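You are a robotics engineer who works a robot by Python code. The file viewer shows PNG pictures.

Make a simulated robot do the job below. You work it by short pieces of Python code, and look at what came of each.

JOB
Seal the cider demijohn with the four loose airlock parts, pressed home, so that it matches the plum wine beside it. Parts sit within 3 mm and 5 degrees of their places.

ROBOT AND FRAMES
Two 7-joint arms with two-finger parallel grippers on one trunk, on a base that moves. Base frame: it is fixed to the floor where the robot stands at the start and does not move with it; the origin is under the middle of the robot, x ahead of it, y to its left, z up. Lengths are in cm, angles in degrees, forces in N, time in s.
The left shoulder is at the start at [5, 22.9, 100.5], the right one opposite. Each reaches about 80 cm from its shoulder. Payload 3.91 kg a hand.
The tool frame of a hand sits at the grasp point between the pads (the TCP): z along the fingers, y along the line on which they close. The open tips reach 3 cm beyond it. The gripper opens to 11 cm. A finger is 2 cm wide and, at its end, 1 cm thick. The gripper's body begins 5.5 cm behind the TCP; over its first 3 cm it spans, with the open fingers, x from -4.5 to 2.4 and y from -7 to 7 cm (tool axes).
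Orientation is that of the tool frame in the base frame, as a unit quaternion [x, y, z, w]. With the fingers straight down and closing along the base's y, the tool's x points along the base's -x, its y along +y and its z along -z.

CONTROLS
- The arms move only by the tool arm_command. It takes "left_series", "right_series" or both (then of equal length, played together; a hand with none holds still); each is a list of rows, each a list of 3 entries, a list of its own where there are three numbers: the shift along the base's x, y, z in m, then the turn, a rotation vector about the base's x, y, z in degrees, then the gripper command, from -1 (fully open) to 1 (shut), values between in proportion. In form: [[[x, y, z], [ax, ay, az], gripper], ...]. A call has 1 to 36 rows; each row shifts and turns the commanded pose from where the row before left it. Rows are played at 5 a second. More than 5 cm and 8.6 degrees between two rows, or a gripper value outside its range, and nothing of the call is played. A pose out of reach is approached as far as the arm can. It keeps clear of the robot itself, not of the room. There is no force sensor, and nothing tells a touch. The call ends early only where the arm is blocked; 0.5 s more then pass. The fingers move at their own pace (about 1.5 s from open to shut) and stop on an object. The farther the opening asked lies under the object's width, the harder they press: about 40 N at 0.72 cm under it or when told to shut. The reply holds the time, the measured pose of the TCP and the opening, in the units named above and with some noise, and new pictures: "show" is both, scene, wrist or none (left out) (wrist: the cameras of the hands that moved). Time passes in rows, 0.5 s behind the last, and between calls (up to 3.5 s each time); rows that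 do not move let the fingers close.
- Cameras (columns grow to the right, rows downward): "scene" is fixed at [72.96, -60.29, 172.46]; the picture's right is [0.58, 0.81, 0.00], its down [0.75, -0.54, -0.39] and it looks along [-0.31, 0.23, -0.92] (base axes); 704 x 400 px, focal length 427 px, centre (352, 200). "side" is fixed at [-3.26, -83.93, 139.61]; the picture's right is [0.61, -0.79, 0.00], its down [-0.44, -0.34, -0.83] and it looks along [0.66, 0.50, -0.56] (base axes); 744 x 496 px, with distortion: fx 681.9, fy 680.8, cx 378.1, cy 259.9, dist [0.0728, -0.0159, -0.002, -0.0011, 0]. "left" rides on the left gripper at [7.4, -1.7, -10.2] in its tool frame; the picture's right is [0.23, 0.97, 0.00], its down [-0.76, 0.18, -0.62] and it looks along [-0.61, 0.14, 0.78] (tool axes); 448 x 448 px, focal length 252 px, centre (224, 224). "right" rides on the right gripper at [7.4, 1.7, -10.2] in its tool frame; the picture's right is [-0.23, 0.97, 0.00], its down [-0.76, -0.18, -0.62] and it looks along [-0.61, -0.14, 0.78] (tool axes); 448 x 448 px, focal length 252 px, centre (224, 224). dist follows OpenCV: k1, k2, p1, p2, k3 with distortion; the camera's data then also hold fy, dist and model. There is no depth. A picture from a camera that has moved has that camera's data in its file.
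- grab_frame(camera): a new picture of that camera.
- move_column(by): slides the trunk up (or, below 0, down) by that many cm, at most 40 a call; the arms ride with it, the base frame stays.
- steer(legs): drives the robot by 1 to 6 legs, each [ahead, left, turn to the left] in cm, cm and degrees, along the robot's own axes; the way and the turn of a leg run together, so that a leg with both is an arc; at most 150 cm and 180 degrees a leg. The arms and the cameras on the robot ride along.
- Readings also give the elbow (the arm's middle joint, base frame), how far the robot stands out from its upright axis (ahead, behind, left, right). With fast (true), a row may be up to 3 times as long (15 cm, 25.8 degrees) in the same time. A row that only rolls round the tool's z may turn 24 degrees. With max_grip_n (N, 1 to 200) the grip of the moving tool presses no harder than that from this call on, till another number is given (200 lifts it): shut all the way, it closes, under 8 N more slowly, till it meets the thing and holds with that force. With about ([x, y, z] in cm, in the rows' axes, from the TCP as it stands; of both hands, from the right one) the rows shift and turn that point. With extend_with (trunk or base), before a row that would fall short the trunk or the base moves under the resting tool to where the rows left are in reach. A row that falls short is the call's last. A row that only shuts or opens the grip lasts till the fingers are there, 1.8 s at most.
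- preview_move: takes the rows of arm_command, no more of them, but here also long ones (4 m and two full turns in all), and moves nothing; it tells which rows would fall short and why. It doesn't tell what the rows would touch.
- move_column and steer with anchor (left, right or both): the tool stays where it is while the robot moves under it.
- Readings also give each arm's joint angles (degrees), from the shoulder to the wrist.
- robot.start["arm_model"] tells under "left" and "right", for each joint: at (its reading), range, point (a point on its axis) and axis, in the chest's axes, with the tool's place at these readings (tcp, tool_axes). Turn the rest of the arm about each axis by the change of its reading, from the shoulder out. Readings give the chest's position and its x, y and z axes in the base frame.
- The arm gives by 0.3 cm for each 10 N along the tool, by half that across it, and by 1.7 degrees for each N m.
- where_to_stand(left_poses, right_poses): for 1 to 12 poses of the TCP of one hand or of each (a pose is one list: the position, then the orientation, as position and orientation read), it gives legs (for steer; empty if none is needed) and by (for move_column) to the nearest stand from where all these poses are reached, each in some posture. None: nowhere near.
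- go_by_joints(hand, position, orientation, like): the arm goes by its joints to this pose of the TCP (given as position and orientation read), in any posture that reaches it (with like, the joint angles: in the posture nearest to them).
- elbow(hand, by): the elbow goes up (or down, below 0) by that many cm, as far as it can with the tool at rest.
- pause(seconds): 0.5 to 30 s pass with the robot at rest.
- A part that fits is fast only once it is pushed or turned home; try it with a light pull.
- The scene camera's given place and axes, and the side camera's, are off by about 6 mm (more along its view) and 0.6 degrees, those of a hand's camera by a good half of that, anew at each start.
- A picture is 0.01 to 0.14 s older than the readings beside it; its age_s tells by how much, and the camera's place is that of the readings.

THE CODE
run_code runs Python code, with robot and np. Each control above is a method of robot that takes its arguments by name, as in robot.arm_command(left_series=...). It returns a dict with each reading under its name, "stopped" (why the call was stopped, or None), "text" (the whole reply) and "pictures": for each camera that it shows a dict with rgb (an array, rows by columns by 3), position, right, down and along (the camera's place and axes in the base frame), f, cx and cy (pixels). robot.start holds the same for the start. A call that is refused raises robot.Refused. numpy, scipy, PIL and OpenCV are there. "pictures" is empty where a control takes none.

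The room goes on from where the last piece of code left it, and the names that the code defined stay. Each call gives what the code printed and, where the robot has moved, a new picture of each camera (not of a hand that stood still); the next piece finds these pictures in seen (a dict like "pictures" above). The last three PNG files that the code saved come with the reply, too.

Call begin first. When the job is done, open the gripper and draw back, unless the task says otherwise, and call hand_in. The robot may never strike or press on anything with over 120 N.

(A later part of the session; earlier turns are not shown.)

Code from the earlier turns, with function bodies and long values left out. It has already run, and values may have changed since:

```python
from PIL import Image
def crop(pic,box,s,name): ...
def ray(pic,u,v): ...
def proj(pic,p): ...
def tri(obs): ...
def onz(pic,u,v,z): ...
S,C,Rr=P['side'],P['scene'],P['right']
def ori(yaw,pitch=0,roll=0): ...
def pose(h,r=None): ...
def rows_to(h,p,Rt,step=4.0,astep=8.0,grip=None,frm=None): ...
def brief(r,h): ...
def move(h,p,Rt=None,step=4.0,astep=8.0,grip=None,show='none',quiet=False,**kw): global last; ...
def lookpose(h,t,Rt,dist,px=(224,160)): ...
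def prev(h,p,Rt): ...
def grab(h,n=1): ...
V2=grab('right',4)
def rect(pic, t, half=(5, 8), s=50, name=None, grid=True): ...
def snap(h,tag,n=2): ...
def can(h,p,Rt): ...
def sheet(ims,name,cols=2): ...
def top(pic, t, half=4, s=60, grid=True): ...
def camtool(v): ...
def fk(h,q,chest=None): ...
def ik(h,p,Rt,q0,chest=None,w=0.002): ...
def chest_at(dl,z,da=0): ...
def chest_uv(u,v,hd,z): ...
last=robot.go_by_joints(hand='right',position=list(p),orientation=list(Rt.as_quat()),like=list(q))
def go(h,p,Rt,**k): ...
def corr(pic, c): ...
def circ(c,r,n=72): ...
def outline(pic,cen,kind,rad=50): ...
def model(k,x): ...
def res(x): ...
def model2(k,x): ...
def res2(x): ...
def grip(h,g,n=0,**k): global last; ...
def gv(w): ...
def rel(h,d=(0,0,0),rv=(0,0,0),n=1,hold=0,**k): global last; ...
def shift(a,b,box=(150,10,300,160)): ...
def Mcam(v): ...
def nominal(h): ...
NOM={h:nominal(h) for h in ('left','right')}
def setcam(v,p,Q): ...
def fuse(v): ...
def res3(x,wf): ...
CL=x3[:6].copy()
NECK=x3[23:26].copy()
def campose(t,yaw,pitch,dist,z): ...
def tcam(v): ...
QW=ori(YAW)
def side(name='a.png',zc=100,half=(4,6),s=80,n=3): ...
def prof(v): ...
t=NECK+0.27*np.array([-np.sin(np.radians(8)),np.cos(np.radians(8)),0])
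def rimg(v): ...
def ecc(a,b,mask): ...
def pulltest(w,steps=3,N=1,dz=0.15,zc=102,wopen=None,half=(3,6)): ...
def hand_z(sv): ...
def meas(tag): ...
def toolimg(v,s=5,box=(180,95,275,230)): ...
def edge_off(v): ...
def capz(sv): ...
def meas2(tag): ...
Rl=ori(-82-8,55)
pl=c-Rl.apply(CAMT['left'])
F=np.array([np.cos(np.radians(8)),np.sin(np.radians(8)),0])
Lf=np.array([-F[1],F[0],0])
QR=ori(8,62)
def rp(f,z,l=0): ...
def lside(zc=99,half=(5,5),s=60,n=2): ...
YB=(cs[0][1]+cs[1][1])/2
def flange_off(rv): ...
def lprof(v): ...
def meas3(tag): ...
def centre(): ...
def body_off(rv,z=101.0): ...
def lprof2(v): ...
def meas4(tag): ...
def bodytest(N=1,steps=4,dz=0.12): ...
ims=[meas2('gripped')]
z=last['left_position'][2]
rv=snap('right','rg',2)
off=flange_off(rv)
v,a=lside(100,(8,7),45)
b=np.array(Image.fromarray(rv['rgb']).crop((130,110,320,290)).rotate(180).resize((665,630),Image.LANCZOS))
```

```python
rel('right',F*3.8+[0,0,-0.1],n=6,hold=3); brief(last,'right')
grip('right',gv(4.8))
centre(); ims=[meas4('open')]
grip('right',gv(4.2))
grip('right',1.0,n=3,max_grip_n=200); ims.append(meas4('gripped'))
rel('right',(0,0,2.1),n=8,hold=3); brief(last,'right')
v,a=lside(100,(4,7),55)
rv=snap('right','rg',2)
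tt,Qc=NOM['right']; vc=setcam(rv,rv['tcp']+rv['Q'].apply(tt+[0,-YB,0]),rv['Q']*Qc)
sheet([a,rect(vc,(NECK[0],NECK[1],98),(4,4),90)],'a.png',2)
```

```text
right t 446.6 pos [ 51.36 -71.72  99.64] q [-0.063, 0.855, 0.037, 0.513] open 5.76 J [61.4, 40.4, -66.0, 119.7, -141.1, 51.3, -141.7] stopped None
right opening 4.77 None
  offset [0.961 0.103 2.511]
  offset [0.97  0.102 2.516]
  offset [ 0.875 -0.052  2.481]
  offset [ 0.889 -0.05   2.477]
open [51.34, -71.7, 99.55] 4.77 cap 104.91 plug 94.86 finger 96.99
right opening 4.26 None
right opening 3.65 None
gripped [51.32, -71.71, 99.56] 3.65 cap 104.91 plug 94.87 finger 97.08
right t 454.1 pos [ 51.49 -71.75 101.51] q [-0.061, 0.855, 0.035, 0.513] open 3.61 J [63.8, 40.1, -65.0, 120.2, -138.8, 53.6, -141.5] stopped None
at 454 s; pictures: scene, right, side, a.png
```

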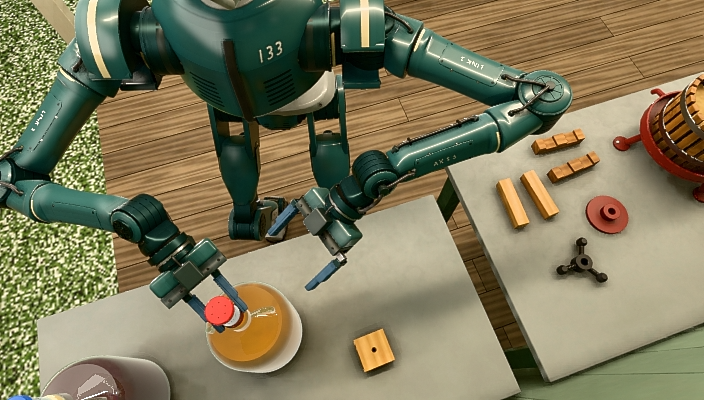

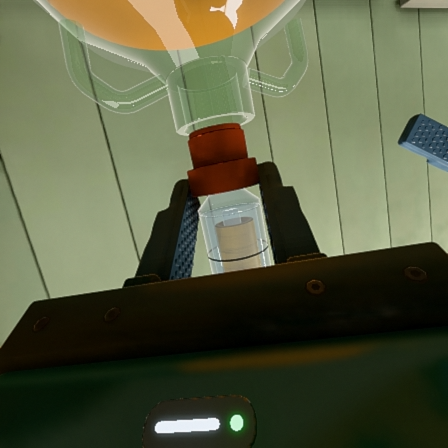

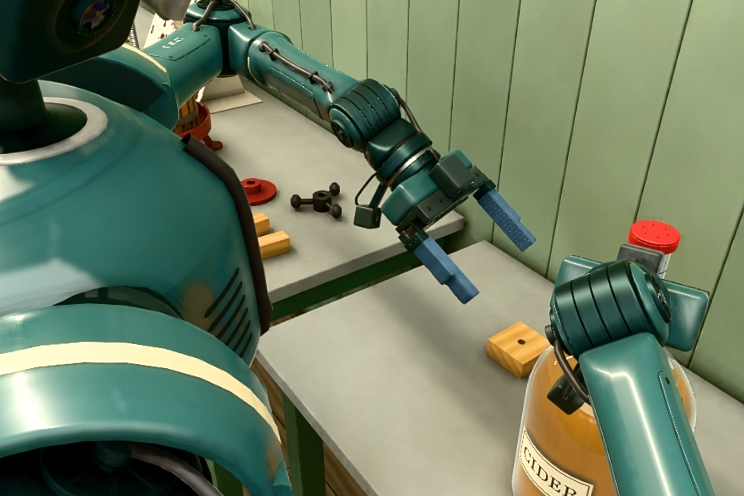

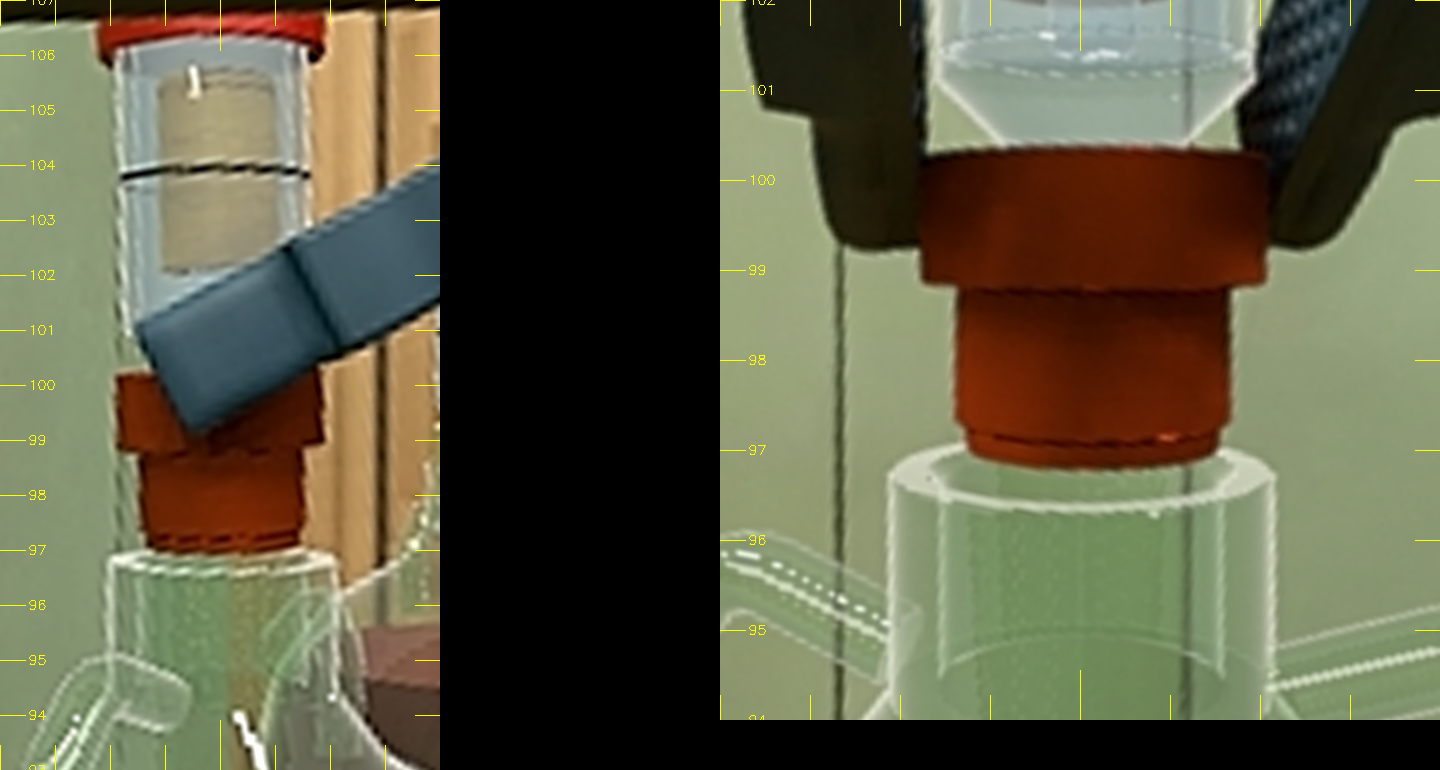

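```python
rel('right',Lf*0.1,n=1,hold=1)
rel('right',(0,0,-1.0),n=5,hold=1); brief(last,'right')
ims=[meas4('entering')]
if last['right_position'][2]<100.85:
    rel('right',(0,0,-1.1),n=5,hold=1); ims.append(meas4('seat'))
    rel('right',F*0.06+[0,0,-0.95],n=6,hold=7); ims.append(meas4('press'))
    rel('right',F*-0.05+[0,0,0.75],n=6,hold=2); ims.append(meas4('light'))
    grip('right',gv(5.8),n=2); ims.append(meas4('open'))
    rel('right',(0,0,0.6),n=2); rel('right',F*-7,n=5,hold=1); brief(last,'right')
    ims.append(lside(100,(3.5,6.5),40)[1])
sheet(ims,'a.png',6)
```

```text
right t 456.1 pos [ 51.53 -71.51 100.74] q [-0.059, 0.856, 0.033, 0.512] open 3.61 J [62.6, 39.9, -65.6, 120.1, -140.5, 53.0, -141.1] stopped None
entering [51.53, -71.51, 100.74] 3.61 cap 106.04 plug 95.25 finger 98.23
seat [51.42, -71.66, 99.6] 3.61 cap 104.91 plug 94.83 finger 97.08
press [51.39, -71.66, 99.55] 3.58 cap 104.83 plug 94.82 finger 96.99
light [51.41, -71.66, 99.58] 3.58 cap 104.86 plug 94.83 finger 97.01
right opening 5.79 None
open [51.75, -71.59, 99.32] 5.79 cap 104.90 plug 94.83 finger 96.57
right t 465.4 pos [ 44.44 -72.49  99.99] q [-0.061, 0.856, 0.035, 0.511] open 5.79 J [57.6, 52.8, -63.8, 133.2, -141.3, 51.1, -138.4] stopped None
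at 465 s; pictures: scene, right, side, a.png
```

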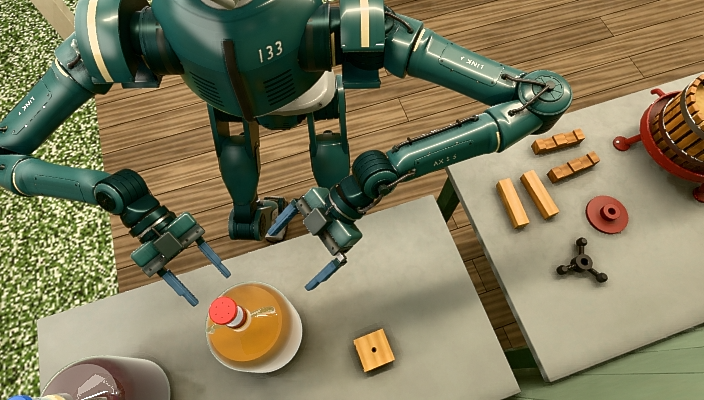

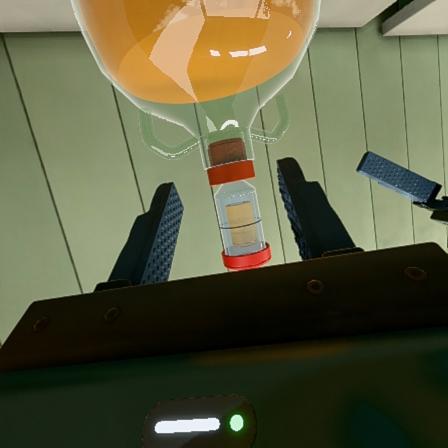

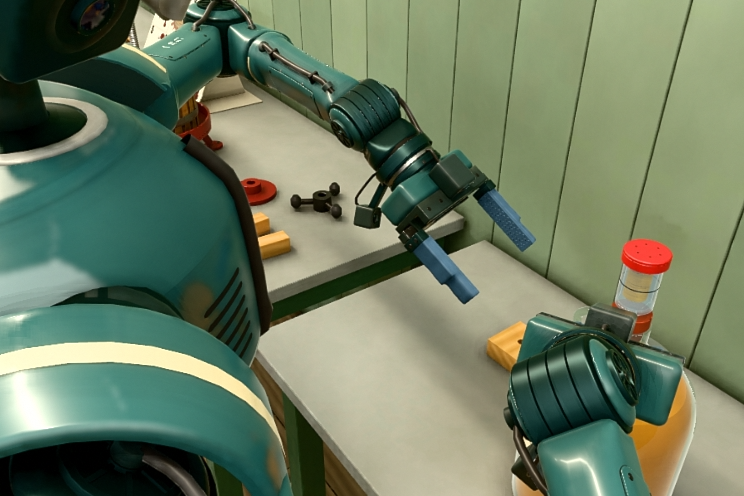

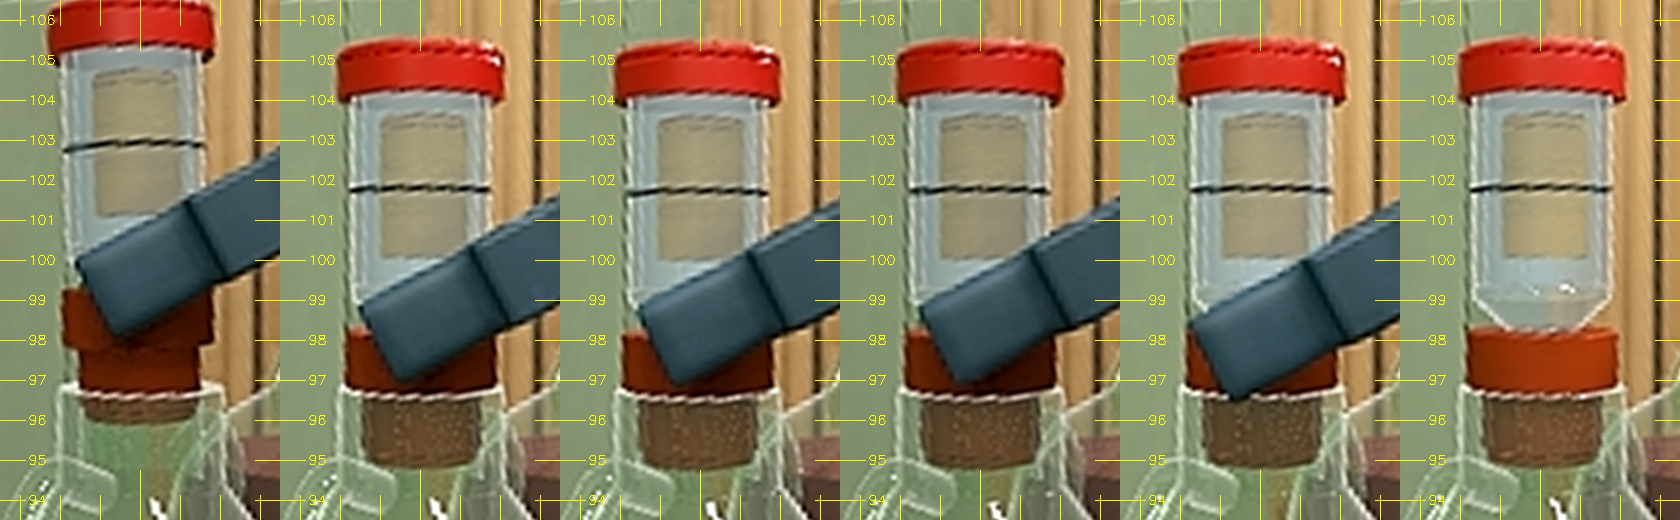

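```python
p,Rt=campose(NECK,8,62,25,101)
go('right',p,Rt,step=2.5,grip=-1.0)
last=robot.pause(seconds=2)
rv=snap('right','final',5); lv=corr(fuse(snap('left','final',5)),CL)
d=np.array([47.53,-100.82,0])-V2['position']; d[2]=0; pm=V2['position']+d*1.045+np.array([d[1],-d[0],0])/np.linalg.norm(d)*0.27
sheet([rect(rv,(t[0],t[1],100.5),(3.2,6),75),rect(lv,(NECK[0],NECK[1],100.5),(3.2,6),75),rect(V2,(pm[0],pm[1],100.6),(3.2,6),75)],'a.png',3)
go('right',(28,-82,113),ori(0,50))
go('left',(50,-42,116),ori(-70,25))
last=robot.pause(seconds=2); print(last['left_opening'],last['right_opening'])
C3=robot.grab_frame(camera='scene')['pictures']['scene']
sheet([C['rgb'][60:],C3['rgb'][60:]],'b.png',1)
```

```text
right t 466.3 pos [ 40.95 -72.93 102.66] q [-0.119, 0.848, 0.07, 0.511] open 10.99 J [62.1, 63.4, -62.9, 136.5, -123.2, 42.3, -150.9] stopped None
right t 469.8 pos [ 27.99 -82.36 113.09] q [-0.003, 0.905, 0.002, 0.425] open 10.99 J [77.6, 91.5, -46.1, 138.5, -79.7, 61.7, -162.0] stopped None
left t 471.5 pos [ 49.82 -41.77 116.  ] q [0.561, 0.799, -0.124, 0.178] open 11.01 J [121.9, 68.5, -75.4, 131.4, 115.9, -92.5, 34.0] stopped None
11.01 10.99
at 473 s; pictures: scene, right, left, side, a.png, b.png
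```

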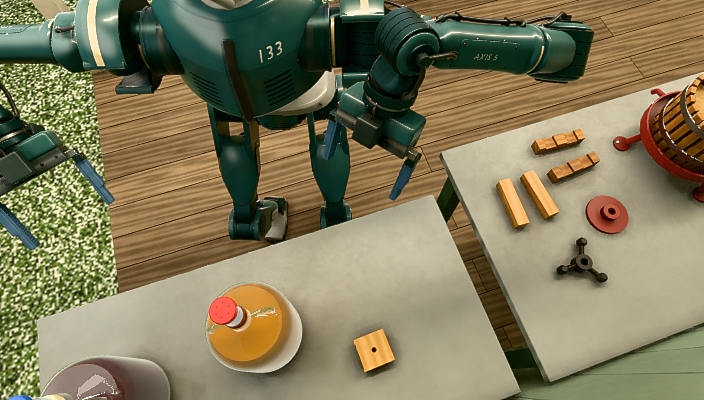

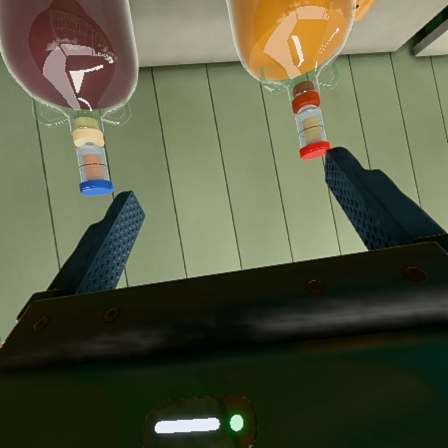

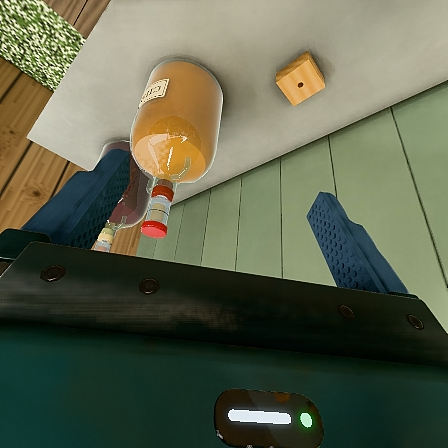

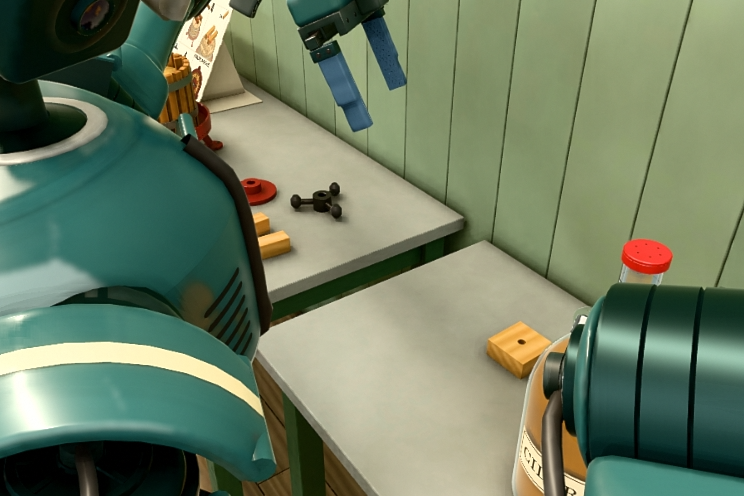

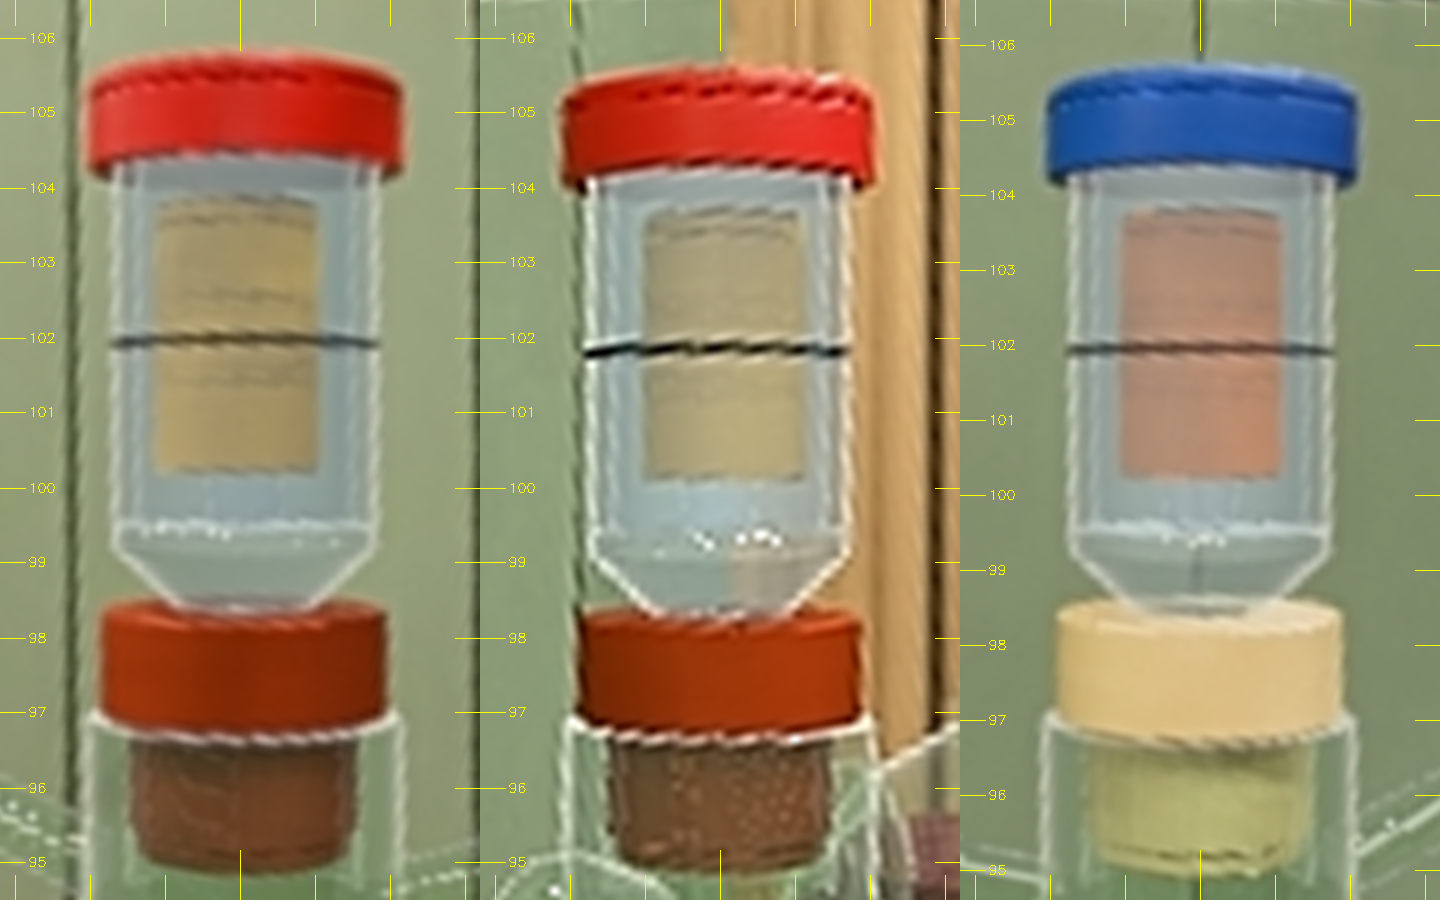

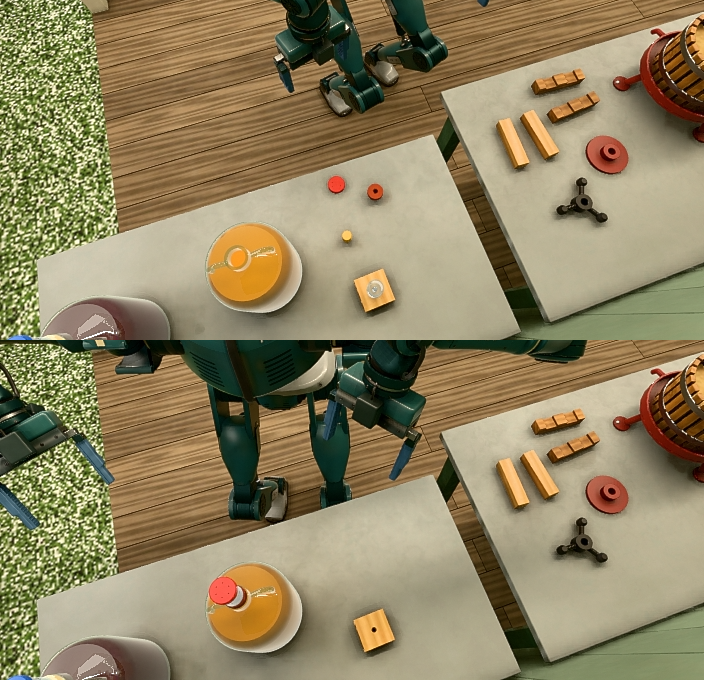

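Request:
hand_in()

```text
Handed in.
```

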